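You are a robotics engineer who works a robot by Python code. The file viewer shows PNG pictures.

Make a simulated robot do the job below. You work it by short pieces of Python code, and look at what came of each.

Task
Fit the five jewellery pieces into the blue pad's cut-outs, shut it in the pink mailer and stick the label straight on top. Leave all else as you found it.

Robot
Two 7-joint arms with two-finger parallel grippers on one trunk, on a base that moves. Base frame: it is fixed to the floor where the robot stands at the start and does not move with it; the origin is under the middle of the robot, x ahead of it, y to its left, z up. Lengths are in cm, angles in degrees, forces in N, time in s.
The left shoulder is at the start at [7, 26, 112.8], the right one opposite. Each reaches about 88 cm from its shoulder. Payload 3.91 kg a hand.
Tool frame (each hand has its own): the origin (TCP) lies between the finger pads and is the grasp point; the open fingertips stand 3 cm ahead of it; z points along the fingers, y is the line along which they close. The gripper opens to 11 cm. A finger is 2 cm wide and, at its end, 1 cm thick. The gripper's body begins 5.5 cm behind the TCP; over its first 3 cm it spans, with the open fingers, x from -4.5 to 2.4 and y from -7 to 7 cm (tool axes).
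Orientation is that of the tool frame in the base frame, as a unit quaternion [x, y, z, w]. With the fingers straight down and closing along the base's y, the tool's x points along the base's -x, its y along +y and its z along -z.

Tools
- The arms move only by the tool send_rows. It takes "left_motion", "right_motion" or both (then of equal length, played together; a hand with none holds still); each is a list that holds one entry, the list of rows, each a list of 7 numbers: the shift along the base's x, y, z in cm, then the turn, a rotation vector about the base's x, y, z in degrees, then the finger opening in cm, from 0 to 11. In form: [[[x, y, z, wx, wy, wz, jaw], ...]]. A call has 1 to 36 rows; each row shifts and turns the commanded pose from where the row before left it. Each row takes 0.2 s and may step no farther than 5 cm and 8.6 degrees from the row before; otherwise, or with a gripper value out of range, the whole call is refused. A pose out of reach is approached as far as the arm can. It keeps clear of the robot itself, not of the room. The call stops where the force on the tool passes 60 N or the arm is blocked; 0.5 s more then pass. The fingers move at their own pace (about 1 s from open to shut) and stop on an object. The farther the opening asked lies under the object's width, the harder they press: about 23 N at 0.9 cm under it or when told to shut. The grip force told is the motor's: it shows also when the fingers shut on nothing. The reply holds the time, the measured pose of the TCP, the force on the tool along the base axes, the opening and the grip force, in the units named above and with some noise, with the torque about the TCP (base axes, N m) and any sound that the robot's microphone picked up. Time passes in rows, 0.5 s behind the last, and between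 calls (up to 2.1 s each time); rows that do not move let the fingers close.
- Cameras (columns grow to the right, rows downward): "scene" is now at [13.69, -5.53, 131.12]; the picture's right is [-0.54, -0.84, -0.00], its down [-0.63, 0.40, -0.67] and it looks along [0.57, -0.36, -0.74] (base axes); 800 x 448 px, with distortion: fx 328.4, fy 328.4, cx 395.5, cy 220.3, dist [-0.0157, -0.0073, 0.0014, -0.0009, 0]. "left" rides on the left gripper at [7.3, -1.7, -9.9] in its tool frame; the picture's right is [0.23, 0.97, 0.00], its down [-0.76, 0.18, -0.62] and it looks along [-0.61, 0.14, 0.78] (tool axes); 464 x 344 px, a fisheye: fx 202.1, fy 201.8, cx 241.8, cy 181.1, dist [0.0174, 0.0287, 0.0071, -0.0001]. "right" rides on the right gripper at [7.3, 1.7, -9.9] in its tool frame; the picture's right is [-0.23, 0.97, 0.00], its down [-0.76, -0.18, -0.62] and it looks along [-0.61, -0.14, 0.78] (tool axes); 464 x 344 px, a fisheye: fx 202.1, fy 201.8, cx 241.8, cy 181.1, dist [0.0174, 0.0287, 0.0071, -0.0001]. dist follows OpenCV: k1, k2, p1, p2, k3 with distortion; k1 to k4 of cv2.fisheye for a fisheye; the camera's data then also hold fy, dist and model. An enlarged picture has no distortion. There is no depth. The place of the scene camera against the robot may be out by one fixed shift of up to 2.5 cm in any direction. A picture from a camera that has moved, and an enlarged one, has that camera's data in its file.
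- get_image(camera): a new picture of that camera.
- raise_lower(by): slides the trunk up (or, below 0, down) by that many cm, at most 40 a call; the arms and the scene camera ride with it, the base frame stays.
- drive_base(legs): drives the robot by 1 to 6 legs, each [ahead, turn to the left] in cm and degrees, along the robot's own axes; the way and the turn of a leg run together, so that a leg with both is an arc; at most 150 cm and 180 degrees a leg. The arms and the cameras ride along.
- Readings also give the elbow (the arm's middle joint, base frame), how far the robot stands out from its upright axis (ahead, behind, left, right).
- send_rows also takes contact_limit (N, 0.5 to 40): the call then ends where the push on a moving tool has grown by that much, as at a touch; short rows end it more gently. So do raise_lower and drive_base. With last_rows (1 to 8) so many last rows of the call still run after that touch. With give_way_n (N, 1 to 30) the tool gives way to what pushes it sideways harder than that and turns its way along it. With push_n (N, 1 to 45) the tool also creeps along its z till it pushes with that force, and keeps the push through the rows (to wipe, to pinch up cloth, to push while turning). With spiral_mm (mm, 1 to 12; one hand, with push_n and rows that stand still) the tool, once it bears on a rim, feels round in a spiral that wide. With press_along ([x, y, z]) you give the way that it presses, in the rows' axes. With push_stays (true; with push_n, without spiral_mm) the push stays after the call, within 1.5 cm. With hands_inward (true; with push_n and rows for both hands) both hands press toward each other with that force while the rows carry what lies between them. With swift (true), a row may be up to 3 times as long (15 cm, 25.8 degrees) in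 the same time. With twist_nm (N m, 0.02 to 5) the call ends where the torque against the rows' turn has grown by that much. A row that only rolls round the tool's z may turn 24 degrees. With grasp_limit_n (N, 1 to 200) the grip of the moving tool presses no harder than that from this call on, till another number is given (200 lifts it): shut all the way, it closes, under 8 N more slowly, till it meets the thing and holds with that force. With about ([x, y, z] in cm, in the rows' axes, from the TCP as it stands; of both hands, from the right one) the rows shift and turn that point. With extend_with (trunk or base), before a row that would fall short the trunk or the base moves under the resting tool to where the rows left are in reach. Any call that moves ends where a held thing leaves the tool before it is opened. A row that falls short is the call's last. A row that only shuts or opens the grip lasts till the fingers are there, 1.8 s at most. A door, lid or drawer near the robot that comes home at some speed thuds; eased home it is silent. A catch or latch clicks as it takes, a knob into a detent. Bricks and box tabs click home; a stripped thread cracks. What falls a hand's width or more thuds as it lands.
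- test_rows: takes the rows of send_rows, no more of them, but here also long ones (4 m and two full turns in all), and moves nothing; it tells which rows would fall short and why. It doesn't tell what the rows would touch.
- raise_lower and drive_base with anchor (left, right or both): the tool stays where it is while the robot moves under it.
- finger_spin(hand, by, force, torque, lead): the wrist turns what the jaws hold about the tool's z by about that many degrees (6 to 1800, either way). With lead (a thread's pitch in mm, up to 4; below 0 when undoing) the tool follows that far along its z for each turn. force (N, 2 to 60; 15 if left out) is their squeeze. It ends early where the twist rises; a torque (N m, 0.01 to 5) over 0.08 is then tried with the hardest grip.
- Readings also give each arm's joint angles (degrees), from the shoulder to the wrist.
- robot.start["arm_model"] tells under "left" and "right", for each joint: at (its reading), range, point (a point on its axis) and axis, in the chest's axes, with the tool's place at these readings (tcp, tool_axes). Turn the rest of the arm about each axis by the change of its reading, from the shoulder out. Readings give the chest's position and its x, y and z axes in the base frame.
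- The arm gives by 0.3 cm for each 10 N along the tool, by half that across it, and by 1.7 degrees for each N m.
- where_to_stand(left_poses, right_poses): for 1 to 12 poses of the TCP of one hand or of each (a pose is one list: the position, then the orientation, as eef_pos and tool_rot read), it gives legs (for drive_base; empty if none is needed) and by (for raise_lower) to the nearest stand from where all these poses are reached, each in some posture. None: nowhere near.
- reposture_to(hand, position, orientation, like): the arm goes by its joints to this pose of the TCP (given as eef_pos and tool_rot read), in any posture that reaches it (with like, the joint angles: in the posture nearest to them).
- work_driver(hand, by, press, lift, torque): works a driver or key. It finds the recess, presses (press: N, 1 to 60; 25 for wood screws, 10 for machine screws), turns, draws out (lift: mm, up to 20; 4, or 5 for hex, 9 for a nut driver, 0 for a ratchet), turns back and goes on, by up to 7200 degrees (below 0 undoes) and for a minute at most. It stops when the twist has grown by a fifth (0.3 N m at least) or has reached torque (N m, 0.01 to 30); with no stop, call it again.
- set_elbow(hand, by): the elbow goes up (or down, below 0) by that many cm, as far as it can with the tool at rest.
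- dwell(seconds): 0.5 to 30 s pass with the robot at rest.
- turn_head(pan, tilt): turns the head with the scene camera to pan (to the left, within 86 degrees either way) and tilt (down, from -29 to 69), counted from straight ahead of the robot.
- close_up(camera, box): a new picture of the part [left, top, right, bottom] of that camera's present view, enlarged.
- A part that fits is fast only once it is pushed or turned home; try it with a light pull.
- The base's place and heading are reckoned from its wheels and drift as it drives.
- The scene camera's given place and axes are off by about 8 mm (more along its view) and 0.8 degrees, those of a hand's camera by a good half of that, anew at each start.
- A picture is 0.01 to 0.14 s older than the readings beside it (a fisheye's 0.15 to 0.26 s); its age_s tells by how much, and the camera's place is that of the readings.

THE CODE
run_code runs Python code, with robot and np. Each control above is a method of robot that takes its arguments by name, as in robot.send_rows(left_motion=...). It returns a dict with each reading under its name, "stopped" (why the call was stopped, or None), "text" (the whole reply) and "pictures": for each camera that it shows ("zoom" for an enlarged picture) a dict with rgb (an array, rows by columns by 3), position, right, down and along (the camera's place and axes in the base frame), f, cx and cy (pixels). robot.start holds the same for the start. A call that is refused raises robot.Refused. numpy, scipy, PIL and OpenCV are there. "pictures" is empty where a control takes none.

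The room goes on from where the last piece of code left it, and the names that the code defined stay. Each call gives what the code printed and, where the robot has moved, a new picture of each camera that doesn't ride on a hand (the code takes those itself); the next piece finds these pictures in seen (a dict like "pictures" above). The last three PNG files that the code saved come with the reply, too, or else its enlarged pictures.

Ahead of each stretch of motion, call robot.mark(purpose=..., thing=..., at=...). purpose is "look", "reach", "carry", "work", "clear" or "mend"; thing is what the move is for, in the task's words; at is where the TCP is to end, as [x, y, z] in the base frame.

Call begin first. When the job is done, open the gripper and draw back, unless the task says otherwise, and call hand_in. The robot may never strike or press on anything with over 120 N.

Request:
begin()

```text
The code runs in /workdir/runs/start0.
time: 0.0
left_eef_pos: [52.72, -1.44, 104.08]
left_tool_rot: [-0.001, 1.0, -0.001, 0.0]
left_wrist_force: [0.3, -0.1, -0.1]
left_torque: [0.01, -0.02, 0.0]
left_gripper_width: 10.99
left_finger_force: 0.1
left_joint angles: [118.8, -5.1, -102.3, 74.4, -83.6, 31.6, 168.2]
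left_elbow: [40.12, 19.6, 130.32]
right_eef_pos: [33.61, -50.83, 93.51]
right_tool_rot: [0.0, 1.0, 0.0, -0.001]
right_wrist_force: [0.4, -0.5, -0.7]
right_torque: [0.05, 0.0, 0.01]
right_gripper_width: 10.99
right_finger_force: 0.1
right_joint angles: [-11.1, 117.3, -0.2, 127.2, -63.8, 13.9, 133.1]
right_elbow: [13.5, -59.81, 129.51]
trunk travel left (down, up): [-63.8, 30.2]
robot x, y, heading: [0.3, -0.21, 0.1]
stands out: [57.5, 28.4, 32.3, 68.0]
chest position: [0.1, 0.07, 112.93]
chest axes: [[1.0, 0.0, -0.0001], [0.0, 1.0, 0.0003], [0.0001, -0.0003, 1.0]]
head pan, tilt: [-32.4, 47.8]
at 0 s; pictures: scene
```

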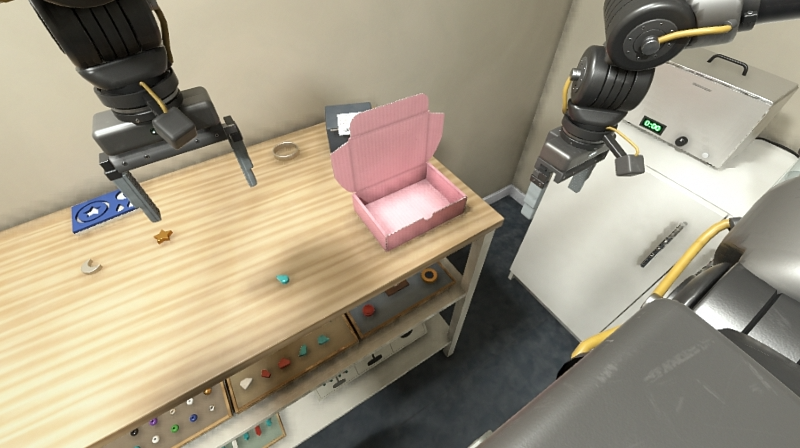

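```python
from PIL import Image
import cv2
print(robot.start.keys())
for k,v in robot.start.items():
    if k not in('pictures','text'): print(k,v)
p=robot.start['pictures']['scene']
print({k:v for k,v in p.items() if k!='rgb'})
def save(p,name,s=1):
    im=Image.fromarray(p['rgb'] if isinstance(p,dict) else p)
    if s!=1: im=im.resize((int(im.width*s),int(im.height*s)),Image.LANCZOS)
    im.save(name)
L=robot.get_image(camera='left')['pictures']; R=robot.get_image(camera='right')['pictures']
print({k:v for k,v in L['left'].items() if k!='rgb'})
save(L['left'],'l.png',2);save(R['right'],'r.png',2);save(p,'s.png',2)
```

```text
dict_keys(['stopped', 'text', 'time', 'left_eef_pos', 'left_tool_rot', 'left_wrist_force', 'left_torque', 'left_gripper_width', 'left_finger_force', 'left_joint angles', 'left_elbow', 'right_eef_pos', 'right_tool_rot', 'right_wrist_force', 'right_torque', 'right_gripper_width', 'right_finger_force', 'right_joint angles', 'right_elbow', 'trunk travel left (down, up)', 'robot x, y, heading', 'stands out', 'chest position', 'chest axes', 'head pan, tilt', 'pictures', 'arm_model'])
stopped None
time 0.0
left_eef_pos [52.72, -1.44, 104.08]
left_tool_rot [-0.001, 1.0, -0.001, 0.0]
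left_wrist_force [0.3, -0.1, -0.1]
left_torque [0.01, -0.02, 0.0]
left_gripper_width 10.99
left_finger_force 0.1
left_joint angles [118.8, -5.1, -102.3, 74.4, -83.6, 31.6, 168.2]
left_elbow [40.12, 19.6, 130.32]
right_eef_pos [33.61, -50.83, 93.51]
right_tool_rot [0.0, 1.0, 0.0, -0.001]
right_wrist_force [0.4, -0.5, -0.7]
right_torque [0.05, 0.0, 0.01]
right_gripper_width 10.99
right_finger_force 0.1
right_joint angles [-11.1, 117.3, -0.2, 127.2, -63.8, 13.9, 133.1]
right_elbow [13.5, -59.81, 129.51]
trunk travel left (down, up) [-63.8, 30.2]
robot x, y, heading [0.3, -0.21, 0.1]
stands out [57.5, 28.4, 32.3, 68.0]
chest position [0.1, 0.07, 112.93]
chest axes [[1.0, 0.0, -0.0001], [0.0, 1.0, 0.0003], [0.0001, -0.0003, 1.0]]
head pan, tilt [-32.4, 47.8]
arm_model {'left': {'at': [118.81, -5.12, -102.35, 74.44, -83.65, 31.57, 168.21], 'range': [[-66.0, 170.0], [-23.0, 147.0], [-147.0, 147.0], [2.0, 144.0], [-84.0, 84.0], [-115.0, 115.0], [-172.0, 172.0]], 'point': [[6.98, 18.81, 0.0], [6.98, 26.04, 0.0], [16.89, 25.03, 5.45], [40.09, 19.66, 17.46], [48.7, -2.11, 16.95], [52.68, -1.29, 10.35], [52.68, -1.31, 4.85]], 'axis': [[0.0, -1.0, 0.0003], [-0.4821, 0.0002, 0.8761], [-0.8726, 0.0891, -0.4802], [0.4877, 0.2127, -0.8467], [-0.8335, -0.1751, -0.524], [-0.2042, 0.9789, -0.0023], [-0.001, 0.0022, 1.0]], 'slides': [False, False, False, False, False, False, False], 'tcp': [52.7, -1.34, -8.65], 'tool_axes': [[-1.0, 0.0001, -0.001], [0.0001, 1.0, -0.0022], [0.001, -0.0022, -1.0]]}, 'right': {'at': [-11.07, 117.25, -0.24, 127.24, -63.84, 13.85, 133.08], 'range': [[-66.0, 170.0], [-23.0, 147.0], [-147.0, 147.0], [2.0, 144.0], [-84.0, 84.0], [-115.0, 115.0], [-172.0, 172.0]], 'point': [[6.98, -18.75, 0.01], [6.98, -25.99, 0.02], [7.98, -36.08, 5.12], [13.35, -59.63, 16.42], [32.29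, -49.38, 7.24], [33.56, -50.73, -0.29], [33.57, -50.73, -5.79]], 'axis': [[0.0, -1.0, 0.0003], [-0.9814, 0.0001, 0.1918], [0.0878, -0.8889, 0.4496], [0.1747, 0.4581, 0.8716], [0.6634, -0.7089, 0.2397], [0.7301, 0.6833, 0.0004], [0.0004, 0.0001, -1.0]], 'slides': [False, False, False, False, False, False, False], 'tcp': [33.57, -50.73, -19.29], 'tool_axes': [[-1.0, -0.0005, -0.0004], [-0.0005, 1.0, 0.0001], [0.0004, 0.0001, -1.0]]}}
{'position': array([ 13.69,  -5.53, 131.12]), 'right': array([-5.353e-01, -8.446e-01, -1.000e-04]), 'down': array([-0.6262,  0.397 , -0.6711]), 'along': array([ 0.5669, -0.3591, -0.7414]), 'f': 328.4, 'cx': 395.5, 'cy': 220.3, 'fy': 328.4, 'dist': array([-0.0157, -0.0073,  0.0014, -0.0009,  0.    ]), 'model': 'radial', 'age_s': 0.037}
{'position': array([ 45.48,  -3.16, 113.82]), 'right': array([-2.274e-01,  9.738e-01, -7.000e-04]), 'down': array([0.7614, 0.1782, 0.6233]), 'along': array([ 0.6071,  0.1413, -0.782 ]), 'f': 202.1, 'cx': 241.8, 'cy': 181.1, 'fy': 201.8, 'dist': array([ 0.0174,  0.0287,  0.0071, -0.0001]), 'model': 'fisheye', 'age_s': 0.197}
at 0 s; pictures: l.png, r.png, s.png
```

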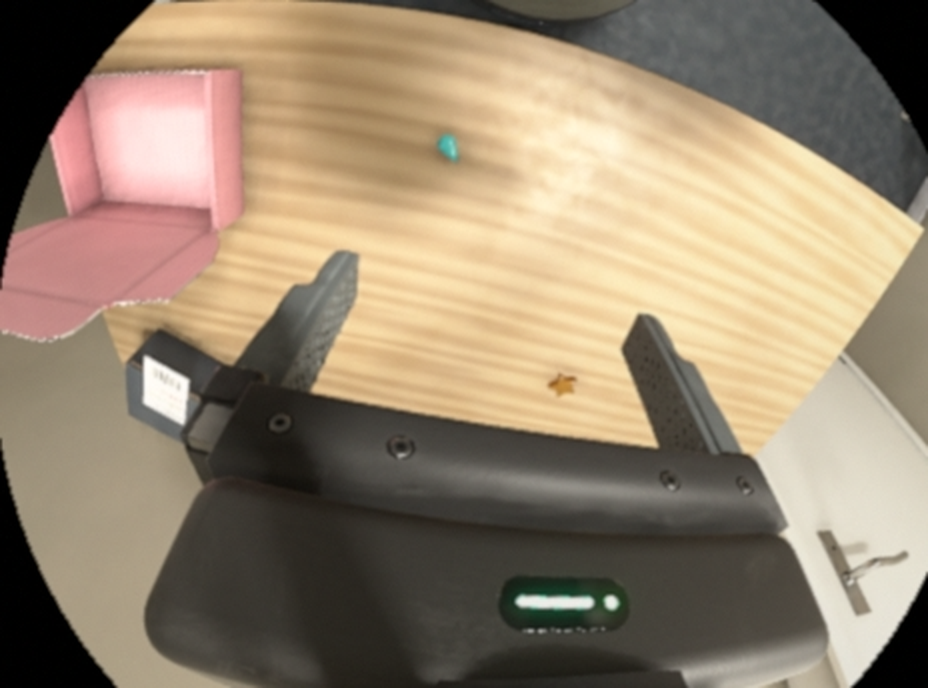

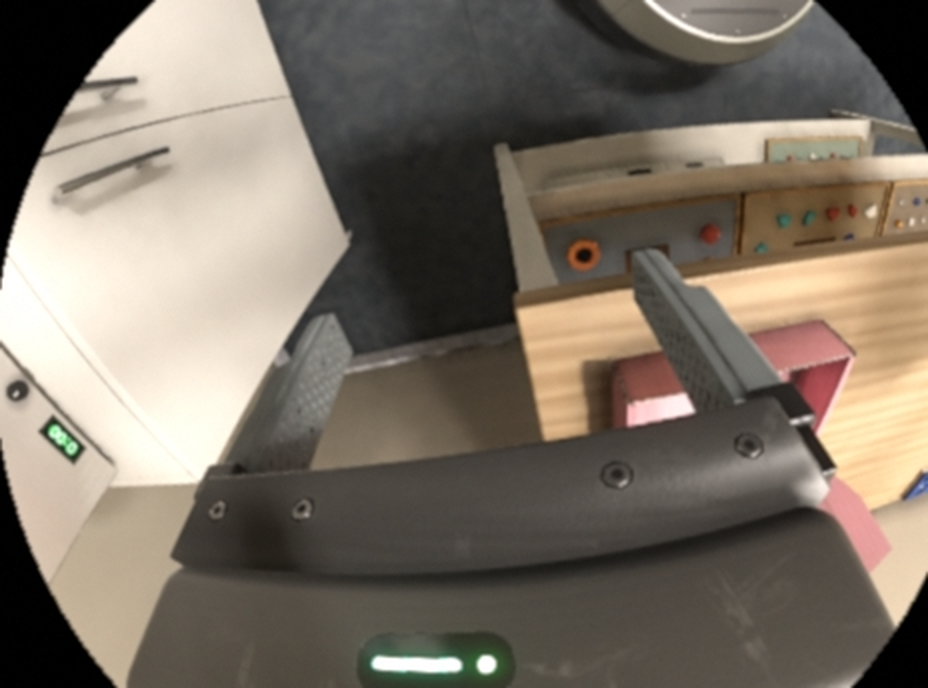

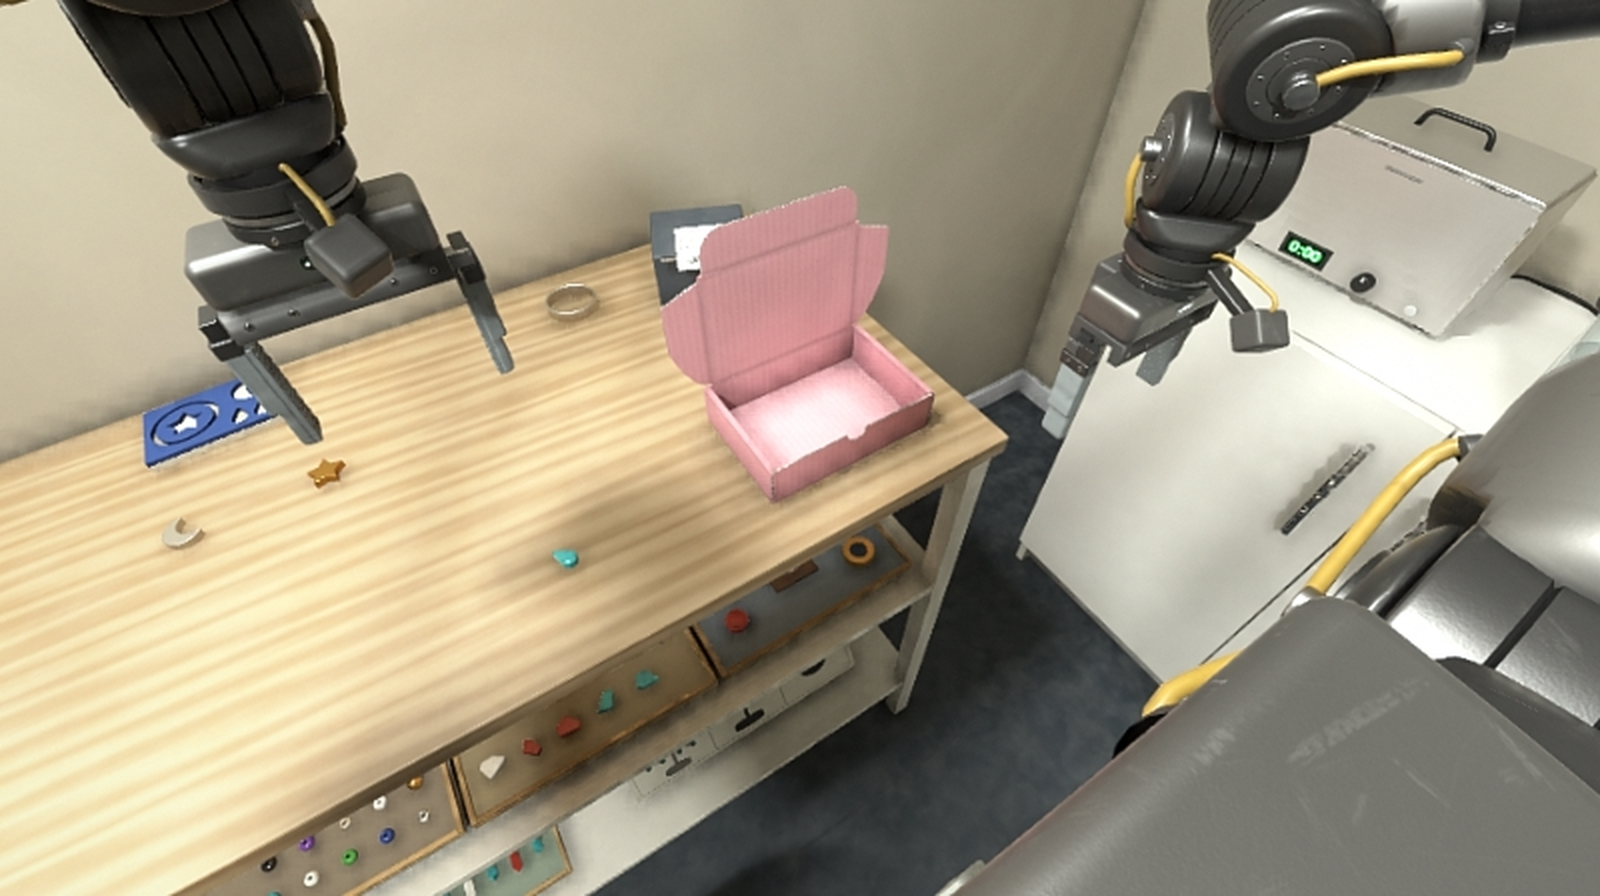

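```python
def cu(cam,box,name=None):
    r=robot.close_up(camera=cam,box=list(box))
    p=r['pictures']['zoom']
    if name: save(p,name)
    return p
a=cu('scene',[55,165,195,285],'a.png'); b=cu('scene',[310,80,480,260],'b.png'); c=cu('scene',[220,80,380,200],'c.png')
print(a['rgb'].shape,{k:v for k,v in a.items() if k!='rgb'})
```

```text
(448, 800, 3) {'position': array([ 13.69,  -5.53, 131.12]), 'right': array([-5.353e-01, -8.446e-01, -1.000e-04]), 'down': array([-0.6262,  0.397 , -0.6711]), 'along': array([ 0.5669, -0.3591, -0.7414]), 'f': 1193.8, 'cx': 1401.3, 'cy': 208.5, 'age_s': 0.037}
at 0 s; pictures: a.png, b.png, c.png
```

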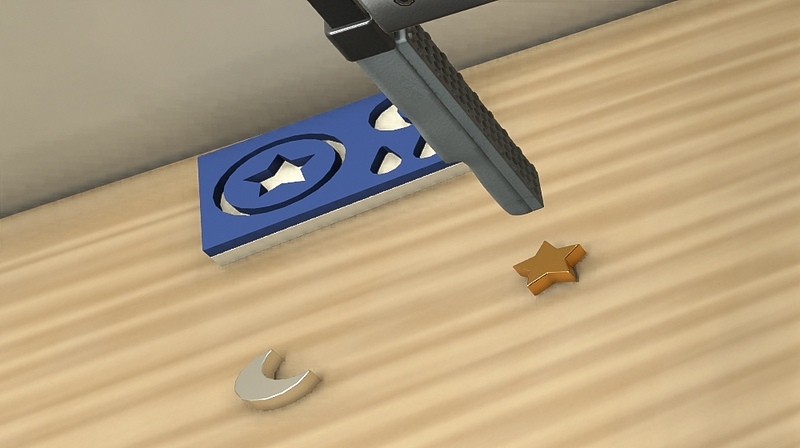

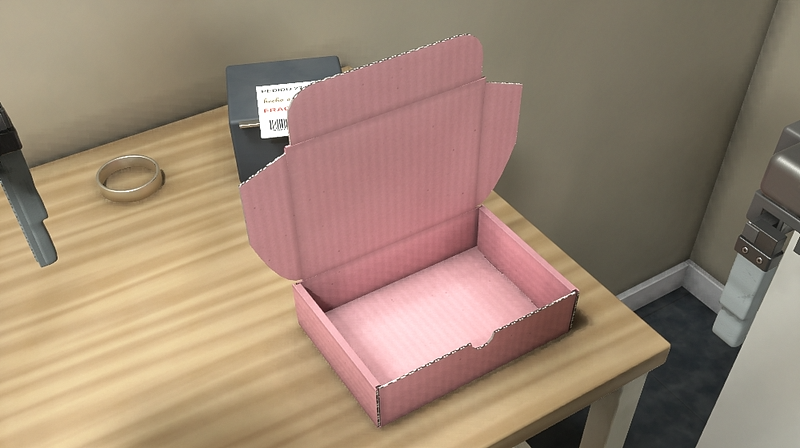

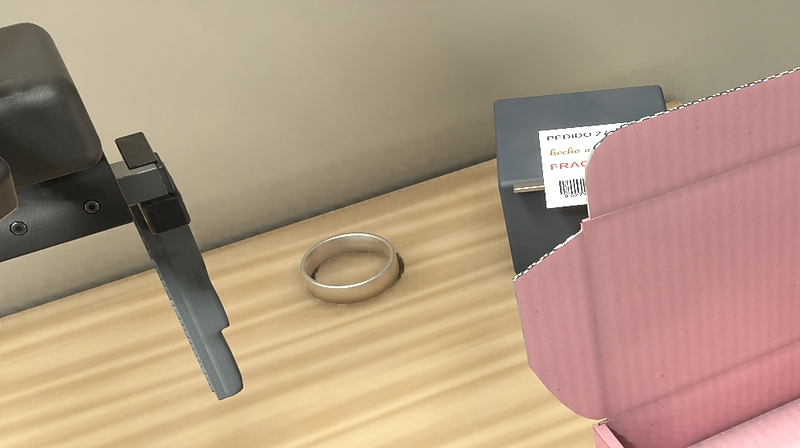

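```python
from scipy.spatial.transform import Rotation as Rot
np.set_printoptions(precision=2,suppress=True)
def ray(p,uv):
    uv=np.array(uv,float).reshape(-1,1,2)
    K=np.array([[p['f'],0,p['cx']],[0,p.get('fy',p['f']),p['cy']],[0,0,1]])
    m=p.get('model')
    if m=='fisheye': n=cv2.fisheye.undistortPoints(uv,K,np.array(p['dist'],float))
    elif m is not None and 'dist' in p: n=cv2.undistortPoints(uv,K,np.array(p['dist'],float))
    else: n=cv2.undistortPoints(uv,K,np.zeros(5))
    n=n.reshape(-1,2)
    d=n[:,:1]*p['right']+n[:,1:]*p['down']+p['along']
    d/=np.linalg.norm(d,axis=1,keepdims=True)
    return d if len(d)>1 else d[0]
def onz(p,uv,z):
    d=np.atleast_2d(ray(p,uv)); t=(z-p['position'][2])/d[:,2]
    o=p['position']+d*t[:,None]
    return o if len(o)>1 else o[0]
def proj(p,X):
    X=np.atleast_2d(np.array(X,float))-p['position']
    c=np.stack([X@p['right'],X@p['down'],X@p['along']],1)
    K=np.array([[p['f'],0,p['cx']],[0,p.get('fy',p['f']),p['cy']],[0,0,1]])
    m=p.get('model')
    if m=='fisheye': uv=cv2.fisheye.projectPoints(c.reshape(-1,1,3),np.zeros(3),np.zeros(3),K,np.array(p['dist'],float))[0]
    else: uv=cv2.projectPoints(c,np.zeros(3),np.zeros(3),K,np.array(p['dist'],float) if m else np.zeros(5))[0]
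    uv=uv.reshape(-1,2)
    return uv if len(uv)>1 else uv[0]
def tri(obs):
    A=np.zeros((3,3));b=np.zeros(3)
    for p,uv in obs:
        d=ray(p,uv);M=np.eye(3)-np.outer(d,d);A+=M;b+=M@p['position']
    X=np.linalg.solve(A,b)
    res=[np.linalg.norm(np.cross(X-p['position'],ray(p,uv))) for p,uv in obs]
    return X,np.array(res)
S0=robot.start['pictures']['scene'];L0=L['left'];R0=R['right']
print('star',tri([(a,(549,262)),(L0,(281.3,192))]))
print('drop',tri([(S0,(283,278.5)),(L0,(224,73.5))]))
print('table corner',tri([(b,(670,345)),(R0,(257.5,153))]))
print('box FL top',tri([(b,(379,387)),(L0,(104,35)),(R0,(428,177))]))
print('box FL bot',tri([(b,(380,428)),(L0,(120,35)),(R0,(411,160))]))
print('label corner',tri([(c,(547,208)),(L0,(95,190))]),tri([(c,(540,131)),(L0,(93,212))]))
```

```text
star (array([68.76, 10.11, 84.98]), array([0.01, 0.01]))
drop (array([50.69, -5.14, 81.28]), array([0.34, 0.34]))
table corner (array([ 40.86, -50.33,  79.34]), array([0.4, 0.4]))
box FL top (array([ 46.64, -24.13,  84.43]), array([0.64, 0.6 , 0.06]))
box FL bot (array([ 46.64, -24.1 ,  79.62]), array([0.53, 0.48, 0.07]))
label corner (array([ 78.74, -30.5 ,  85.32]), array([0.82, 0.82])) (array([ 89.28, -35.01,  84.22]), array([0.93, 0.93]))
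at 0 s; pictures: none, as the robot has not moved
```

```python
zt=79.8
print('star',onz(a,(549,262),zt+.8),'moon',onz(a,(265,380),zt+.8),'drop',onz(S0,(283,278.5),zt+.8),'ring',onz(c,(348,260),zt+1.5))
print('pad',onz(a,[(197,156),(203,251),(380,94),(440,156)],zt+2))
print('box bottom',onz(b,[(380,428),(572,329),(300,327)],zt))
print('box top',onz(b,[(379,387),(578,292),(297,284),(482,206)],zt+4.9))
print('table',onz(S0,[(503,219),(90,446),(0,232),(324,122)],zt))
print('printer',onz(c,[(495,100),(663,86),(540,131),(547,208)],zt+7))
for x in [(100,0,400,224),(0,130,400,350)]:
    pass
d=cu('left',[0,0,464,344],'a.png'); e=cu('scene',[0,150,400,448],'b.png')
```

```text
star [74.01 11.61 80.6 ] moon [73.18 24.74 80.6 ] drop [51.24 -5.48 80.6 ] ring [ 87.5  -19.05  81.3 ]
pad [[92.3  27.42 81.8 ]
 [83.42 26.88 81.8 ]
 [92.73 18.18 81.8 ]
 [84.74 15.5  81.8 ]]
box bottom [[ 46.82 -24.58  79.8 ]
 [ 47.   -44.28  79.8 ]
 [ 59.91 -24.38  79.8 ]]
box top [[ 46.91 -24.65  84.7 ]
 [ 46.79 -43.75  84.7 ]
 [ 60.03 -24.66  84.7 ]
 [ 60.21 -43.81  84.7 ]]
table [[ 41.05 -49.85  79.8 ]
 [ 40.57  25.43  79.8 ]
 [ 95.31  42.35  79.8 ]
 [ 96.57 -33.49  79.8 ]]
printer [[ 92.39 -33.21  86.8 ]
 [ 87.66 -44.45  86.8 ]
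 [ 86.77 -34.1   86.8 ]
 [ 77.91 -30.35  86.8 ]]
at 0 s; pictures: a.png, b.png
```

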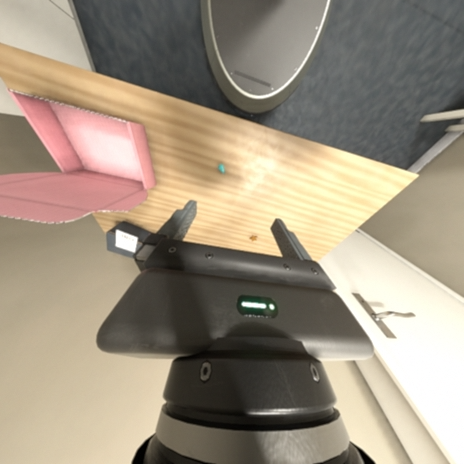

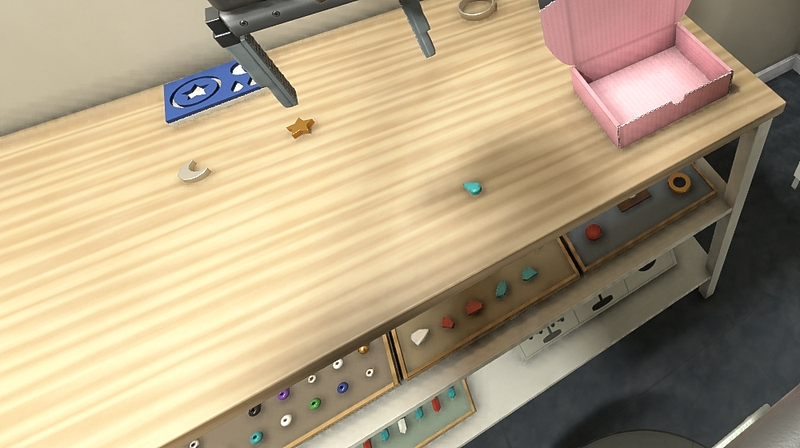

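```python
q=[0,1,0,0]
for lp,rp in [([[88,22,85]+q],None),([[88,22,85]+q,[90,15,85]+q,[51,-5,83]+q,[73,25,83]+q],None),(None,[[87.5,-19,83]+q]),(None,[[87.5,-19,83]+q,[88,22,85]+q]),([[87.5,-19,83]+q,[88,22,85]+q],None),([[88,20,84]+q,[53.5,-34,84]+q],None),(None,[[88,20,84]+q,[53.5,-34,84]+q])]:
    kw={}
    if lp: kw['left_poses']=lp
    if rp: kw['right_poses']=rp
    r=robot.where_to_stand(**kw); print(lp,rp,'->',r['text'])
for x in [70,74,78,82,88]:
    r=robot.test_rows(left_motion=[[[x-52.72,22+1.44,85-104.08,0,0,0,6]]]); print(x,r['text'])
# base outline
print(onz(d,[(252,113),(205,50),(300,75)],25),onz(d,[(252,113),(205,50),(300,75)],10))
print(onz(R0,[(362,32),(330,25),(390,20)],25),onz(R0,[(362,32),(330,25),(390,20)],10))
print('leg',tri([(S0,(450,355)),(R0,(251,73))]))
```

```text
[[88, 22, 85, 0, 1, 0, 0]] None -> legs: [[0.0, 45.0], [10.61, 0.0], [0.0, -105.0]]
by: 0.0
[[88, 22, 85, 0, 1, 0, 0], [90, 15, 85, 0, 1, 0, 0], [51, -5, 83, 0, 1, 0, 0], [73, 25, 83, 0, 1, 0, 0]] None -> legs: [[0.0, 45.0], [10.61, 0.0], [0.0, -105.0]]
by: 0.0
None [[87.5, -19, 83, 0, 1, 0, 0]] -> legs: [[0.0, -45.0], [10.61, 0.0], [0.0, 105.0]]
by: 0.0
None [[87.5, -19, 83, 0, 1, 0, 0], [88, 22, 85, 0, 1, 0, 0]] -> legs: [[0.0, 45.0], [10.61, 0.0], [0.0, 15.0]]
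by: -10.0
[[87.5, -19, 83, 0, 1, 0, 0], [88, 22, 85, 0, 1, 0, 0]] None -> legs: [[7.5, 0.0], [0.0, -60.0]]
by: -10.0
[[88, 20, 84, 0, 1, 0, 0], [53.5, -34, 84, 0, 1, 0, 0]] None -> legs: [[0.0, 45.0], [10.61, 0.0], [0.0, -105.0]]
by: -10.0
None [[88, 20, 84, 0, 1, 0, 0], [53.5, -34, 84, 0, 1, 0, 0]] -> legs: [[0.0, 63.4], [16.77, 0.0], [0.0, -3.4]]
by: -10.0
70 every row is in reach
74 left hand would fall short: row 1 (row 1: joint 3 at its end (1 is at the shoulder); short by 5.1 cm and 0.0 degrees; another posture of the arm reaches the last pose; with extend_with the robot looks for a place from which the rows are in reach)
78 left hand would fall short: row 1 (row 1: joint 3 at its end (1 is at the shoulder); short by 12.1 cm and 0.0 degrees; no clear posture reaches the last pose from here; it does with the base 10.0 cm ahead and 0.0 to the left; it does with the tool turned by [0.0, -30.0, 0.0] degrees about the base axes; with extend_with the robot looks for a place from which the rows are in reach)
82 left hand would fall short: row 1 (row 1: joint 3 at its end (1 is at the shoulder); short by 17.6 cm and 0.0 degrees; no clear posture reaches the last pose from here; it does with the base 20.0 cm ahead and 0.0 to the left; with extend_with the robot looks for a place from which the rows are in reach)
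88 left hand would fall short: row 1 (row 1: joint 3 at its end (1 is at the shoulder); short by 25.4 cm and 0.0 degrees; no clear posture reaches the last pose from here; it does with the base 20.0 cm ahead and 0.0 to the left; with extend_with the robot looks for a place from which the rows are in reach)
[[ 29.05   4.56  25.  ]
 [ 15.57 -22.55  25.  ]
 [ 11.78  23.02  25.  ]] [[ 26.27   5.86  10.  ]
 [ 10.52 -25.83  10.  ]
 [  6.09  27.44  10.  ]]
[[ 27.48  -3.2   25.  ]
 [ 24.26 -16.2   25.  ]
 [ 23.     9.77  25.  ]] [[27.73  5.63 10.  ]
 [23.88 -9.86 10.  ]
 [22.39 21.09 10.  ]]
leg (array([ 41.29, -48.05,   2.74]), array([0.22, 0.22]))
at 0 s; pictures: scene
```

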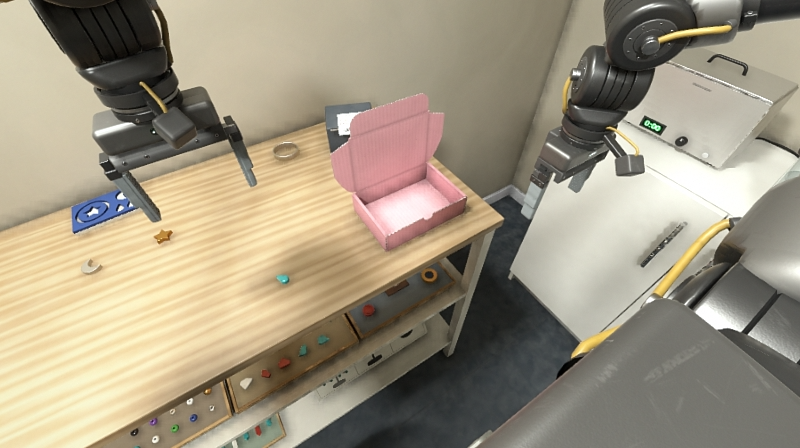

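```python
print('skirting',onz(S0,[(490,204),(512,195)],0),'cabinet',onz(S0,[(511,278),(575,340)],0))
print('skirting R',onz(R0,[(180,186),(255,167)],0))
robot.mark(purpose='look',thing='jewellery pieces and blue pad',at=[52.7,-1.4,104.1])
r=robot.turn_head(pan=5,tilt=45); print(r['text'])
S1=r['pictures']['scene'] if r['pictures'] else robot.get_image(camera='scene')['pictures']['scene']
save(S1,'s.png',2)
```

```text
skirting [[  95.87 -120.82    0.  ]
 [  94.49 -136.85    0.  ]] cabinet [[ 54.55 -95.11   0.  ]
 [ 19.25 -95.71   0.  ]]
skirting R [[ 100.82 -110.06   -0.  ]
 [  97.25  -57.27    0.  ]]
time: 1.4
left_eef_pos: [52.72, -1.44, 104.08]
left_tool_rot: [-0.001, 1.0, -0.001, 0.0]
left_wrist_force: [0.0, 0.2, 0.2]
left_torque: [0.0, 0.02, -0.03]
left_gripper_width: 10.99
left_finger_force: 0.0
left_joint angles: [118.8, -5.1, -102.3, 74.4, -83.6, 31.6, 168.2]
left_elbow: [40.12, 19.6, 130.32]
right_eef_pos: [33.61, -50.83, 93.51]
right_tool_rot: [0.0, 1.0, 0.0, -0.001]
right_wrist_force: [0.0, -0.6, 0.0]
right_torque: [-0.01, 0.01, -0.02]
right_gripper_width: 10.99
right_finger_force: 0.0
right_joint angles: [-11.1, 117.3, -0.2, 127.2, -63.8, 13.9, 133.1]
right_elbow: [13.5, -59.81, 129.51]
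trunk travel left (down, up): [-63.8, 30.2]
robot x, y, heading: [0.3, -0.21, 0.1]
stands out: [57.5, 28.4, 32.3, 68.0]
chest position: [0.1, 0.07, 112.93]
chest axes: [[1.0, 0.0, -0.0002], [0.0, 1.0, 0.0003], [0.0002, -0.0003, 1.0]]
head pan, tilt: [4.9, 45.0]
at 1 s; pictures: scene, s.png
```

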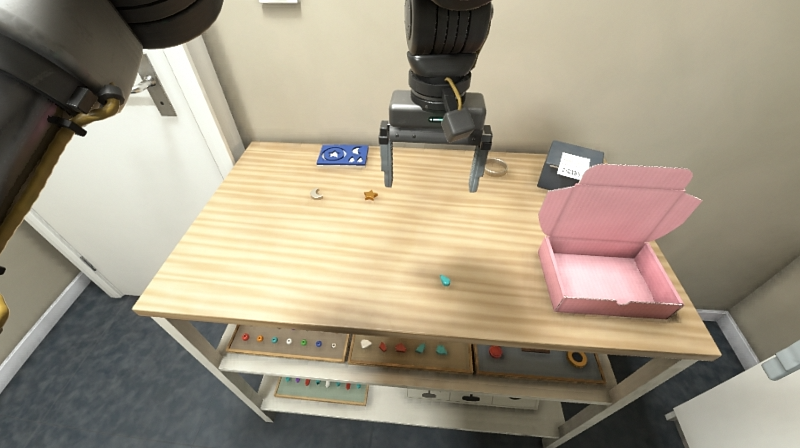

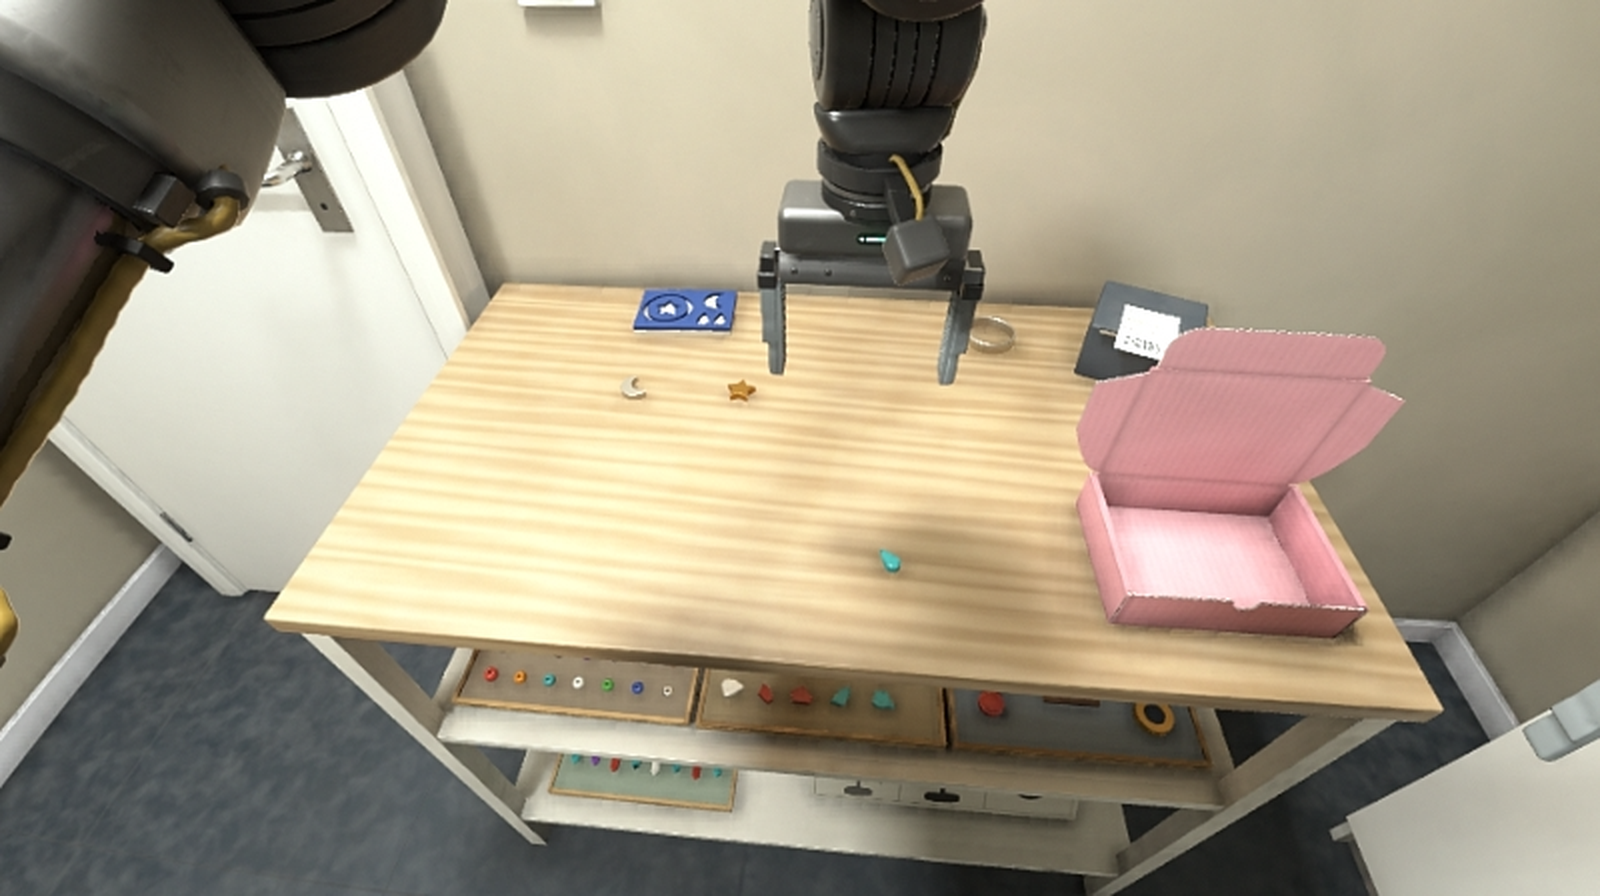

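```python
pad1=cu('scene',[300,130,400,210],'a.png'); lab1=cu('scene',[520,130,630,200],'b.png'); l1=cu('left',[20,100,160,240],'c.png')
print(pad1['f'],lab1['f'],l1['f'])
```

```text
1831.1 2060.3 338.6
at 1 s; pictures: a.png, b.png, c.png
```

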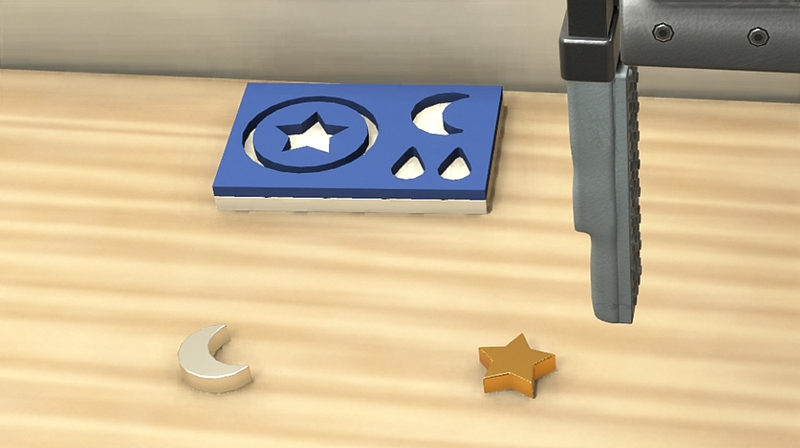

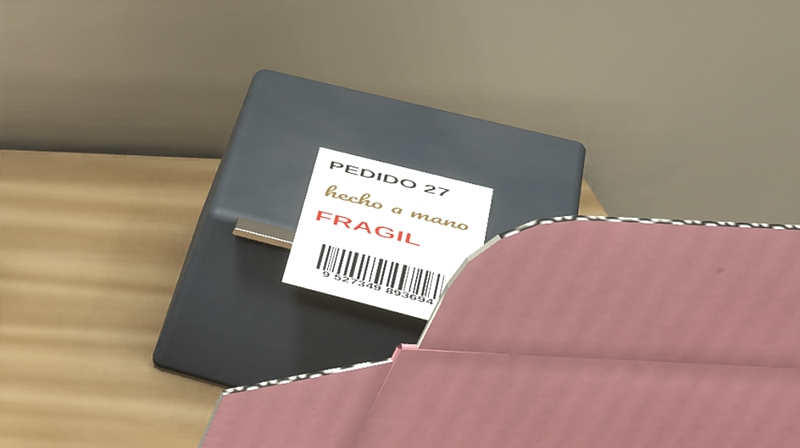

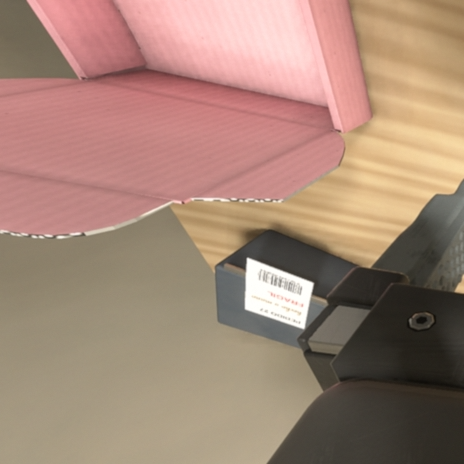

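```python
def height(p,uvb,uvt,z0):
    B=onz(p,uvb,z0); d=ray(p,uvt); 
    t=np.dot((B-p['position'])[:2],d[:2])/np.dot(d[:2],d[:2]); return B,(p['position']+t*d)[2]-z0
print(S1['position'])
print('pad',height(pad1,(217,211),(212.5,186),zt),height(pad1,(486,214),(486,190),zt), height(pad1,(217,211),(214,196),zt))
print(onz(pad1,[(212.5,186),(486,190),(503,85),(247,83)],zt+1.6))
print('star',height(pad1,(532,398),(532.5,381),zt),'moon',height(pad1,(251,381),(249,365),zt))
print('ring',height(c,(350,304),(349,287),zt))
print('printer',height(lab1,(154,365),(205,212),zt))
print(tri([(lab1,(258,70)),(c,(496,99))]),tri([(lab1,(319,148)),(c,(540,131)),(l1,(305,329))]),tri([(lab1,(282,282)),(c,(547,208)),(l1,(313,283))]),tri([(lab1,(493,188)),(l1,(245,308))]))
print('table',onz(S1,[(132.5,309),(251.5,142),(721,355)],zt))
print('hidden',onz(S1,[(539,215),(548,190),(590,165),(690,168)],zt),onz(l1,[(343,135),(343,165),(285,200),(172,205)],zt))
box1=cu('scene',[520,150,720,330],'a.png'); drop1=cu('scene',[410,260,480,300],'b.png'); sh=cu('scene',[340,320,480,380],'c.png')
```

```text
[ 15.62   0.88 131.64]
pad (array([85.26, 27.83, 79.8 ]), np.float64(1.4305250267999412)) (array([86.12, 15.  , 79.8 ]), np.float64(1.3716500982059614)) (array([85.26, 27.83, 79.8 ]), np.float64(0.8649964532782093))
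[[85.04 27.71 81.4 ]
 [85.82 14.85 81.4 ]
 [94.84 15.36 81.4 ]
 [93.92 28.25 81.4 ]]
star (array([73.25, 11.07, 79.8 ]), np.float64(0.9523940946506286)) moon (array([73.3 , 23.24, 79.8 ]), np.float64(0.8900230866197063))
ring (array([ 84.78, -17.83,  79.8 ]), np.float64(1.3501801302508198))
printer (array([ 82.1 , -28.89,  79.8 ]), np.float64(7.189239708897091))
(array([ 95.26, -34.31,  85.33]), array([0.08, 0.08])) (array([ 89.33, -35.11,  84.73]), array([0.69, 0.45, 1.14])) (array([ 78.47, -30.45,  85.96]), array([0.65, 0.42, 1.07])) (array([ 85.75, -40.42,  85.21]), array([0.99, 0.99]))
table [[ 41.13  49.99  79.8 ]
 [ 96.23  50.46  79.8 ]
 [ 41.17 -49.89  79.8 ]]
hidden [[ 71.8  -27.1   79.8 ]
 [ 81.1  -31.34  79.8 ]
 [ 93.   -45.45  79.8 ]
 [ 94.4  -72.99  79.8 ]] [[ 61.95 -26.19  79.8 ]
 [ 65.27 -26.95  79.8 ]
 [ 71.13 -34.26  79.8 ]
 [ 74.73 -46.9   79.8 ]]
at 1 s; pictures: a.png, b.png, c.png
```

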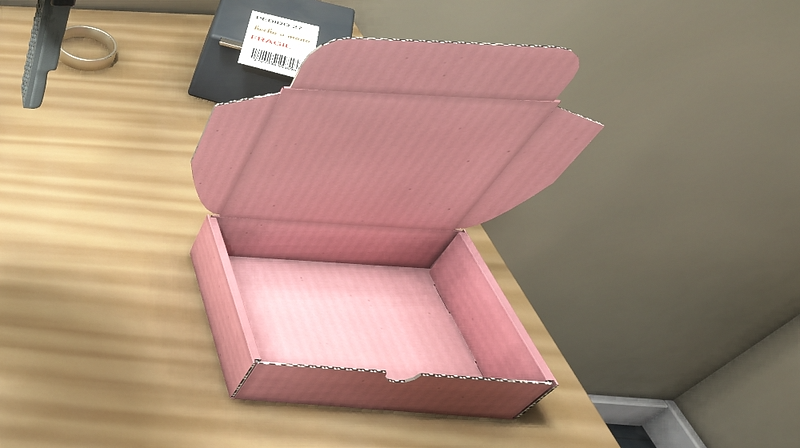

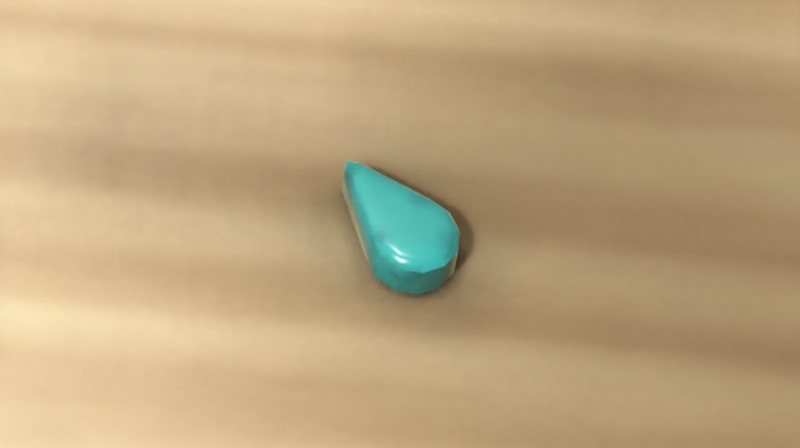

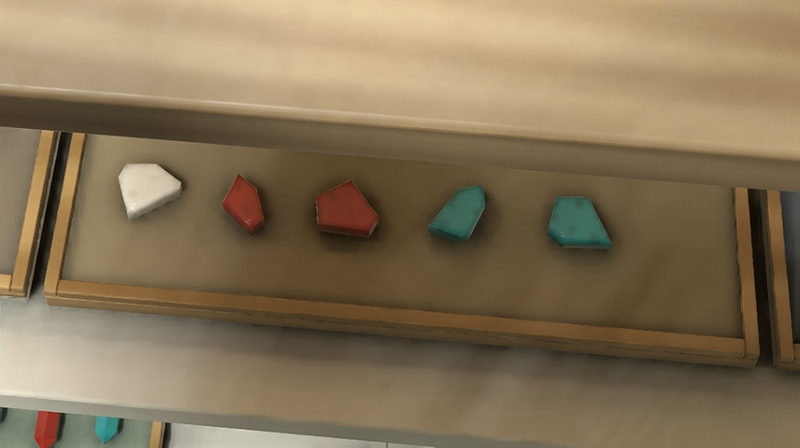

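```python
from scipy.optimize import least_squares
AM=robot.start['arm_model']
def fk(hand,qd,pts=False):
    m=AM[hand]; Rm=np.eye(3); t=np.zeros(3); P=[]
    for i in range(7):
        p=np.array(m['point'][i]); ax=np.array(m['axis'][i]); ax=ax/np.linalg.norm(ax)
        P.append(Rm@p+t)
        Ri=cv2.Rodrigues(ax*np.radians(qd[i]-m['at'][i]))[0]
        t=Rm@(p-Ri@p)+t; Rm=Rm@Ri
    T=Rm@np.array(m['tcp'])+t; A=Rm@np.array(m['tool_axes']).T
    return (T,A,np.array(P)) if pts else (T,A)
def Rz(a): return Rot.from_euler('z',a,degrees=True).as_matrix()
def Ry(a): return Rot.from_euler('y',a,degrees=True).as_matrix()
def Rx(a): return Rot.from_euler('x',a,degrees=True).as_matrix()
DOWN=np.diag([-1.,1,-1])
def down(yaw): return Rz(yaw)@DOWN
rng=np.random.default_rng(0)
def ik(hand,pos,Rt,base,q0=None,n=8,w=0.002):
    # base=(x,y,z_chest,heading)
    B=Rz(base[3]); pc=B.T@(np.array(pos)-np.array(base[:3])); Rc=B.T@Rt
    rg=np.array(AM[hand]['range']); out=[]
    for k in range(n):
        s=np.clip(q0,rg[:,0]+.1,rg[:,1]-.1) if (q0 is not None and k==0) else rng.uniform(rg[:,0]+5,rg[:,1]-5)
        ref=np.array(q0) if q0 is not None else rg.mean(1)
        def f(q):
            T,A=fk(hand,q); return np.r_[T-pc,Rot.from_matrix(A@Rc.T).as_rotvec()*30,w*(q-ref)]
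        r=least_squares(f,s,bounds=(rg[:,0],rg[:,1]),max_nfev=60)
        out.append((np.linalg.norm(r.fun[:6]),r.cost,r.x))
    out.sort(key=lambda o:o[1]); return out[0][0],out[0][2]
print(fk('left',AM['left']['at'])[0])
for hd in (-20,-30,-40):
    base=(9.5,-2,112.9,hd); print('heading',hd)
    for nm,pos,yaw in [('pad+90',(89.9,21.5,83),90),('pad-90',(89.9,21.5,83),-90),('W0',(60,-3,84),0),('W90',(60,-3,84),90),('W-90',(60,-3,84),-90),('ring',(87.5,-19,83),-30),('d2',(72,-37,83),-60),('box',(53.5,-34,84),-90)]:
        e,qq=ik('left',pos,down(yaw),base,n=4); print(nm,round(e,2),qq.round(0),(Rz(hd)@fk('left',qq,True)[2][3]+base[:3]).round(0))
sk=cu('scene',[680,295,750,335],'a.png'); sk2=cu('scene',[90,270,160,310],'b.png'); sk3=cu('right',[170,140,290,210],'c.png')
```

```text
[52.7  -1.34 -8.65]
heading -20
pad+90 0.46 [ 93.  20. 147.  27.  57.  51. -42.] [ 63.  22. 112.]
pad-90 0.59 [  92.   22. -147.   23.  -61.   51.   35.] [ 63.  19. 111.]
W0 6.44 [ 88.  26. -93.  95. -84.   3. 172.] [ 63.  21. 111.]
W90 7.36 [117. -23. 147. 108.  50.  12. -55.] [ 51.  -4. 127.]
W-90 0.0 [ 91.  25. -96. 109. -84.  -1. 104.] [ 63.  20. 113.]
ring 4.62 [ 76. -12.  -3.  10.  -0. -82.   2.] [ 57.   0. 107.]
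d2 8.09 [  97.  -23. -147.   36.  -36.   46.  135.] [ 52.  -7. 115.]
box 2.06 [ 91. -23. -99.  50. -81.   6.  94.] [ 51.  -8. 113.]
heading -30
pad+90 0.01 [ 83.  28.  47.   2.  84. -46.   4.] [ 66.  18. 111.]
pad-90 0.01 [  88.   41. -101.   22.  -84.   11.   12.] [ 66.  21. 111.]
W0 8.6 [ 84.  43. -89. 105. -84.   1. 172.] [ 66.  23. 110.]
W90 0.0 [ 91.  38. -97. 121. -84.  -2. -67.] [ 66.  19. 113.]
W-90 0.0 [ 91.  38. -97. 121. -84.  -2. 113.] [ 66.  19. 113.]
ring 0.72 [ 76.  -1.  -0.  10.  -0. -86.   1.] [ 61.  -3. 107.]
d2 16.14 [ 76. -23. 147.   2.   3.  73. 172.] [ 51. -11. 102.]
box 0.0 [ 91. -12. -97.  60. -84.   4. 102.] [ 55. -11. 113.]
heading -40
pad+90 0.0 [-61. 138. -26.  70.   8.  40. -93.] [ 68.  17. 123.]
pad-90 0.0 [ 88.  65. -95.  48. -84.   4.  23.] [ 67.  27. 112.]
W0 8.91 [ 98. -14. 109. 144.  84. -12. 172.] [ 56. -15. 117.]
W90 0.0 [ 92.  52. -99. 132. -84.  -4. -60.] [ 69.  18. 113.]
W-90 0.0 [-55. 147.  24. 132. -38.  -3. 120.] [ 66.  10. 129.]
ring 0.0 [  59.    8.    5.   47.    1. -107.   -1.] [61. -4. 96.]
d2 0.0 [ 80. -17.   9.   2.  58. -76. -62.] [ 53. -18. 110.]
box 0.0 [ 91.   3. -96.  78. -84.   2. 115.] [ 60. -12. 113.]
at 1 s; pictures: a.png, b.png, c.png
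```

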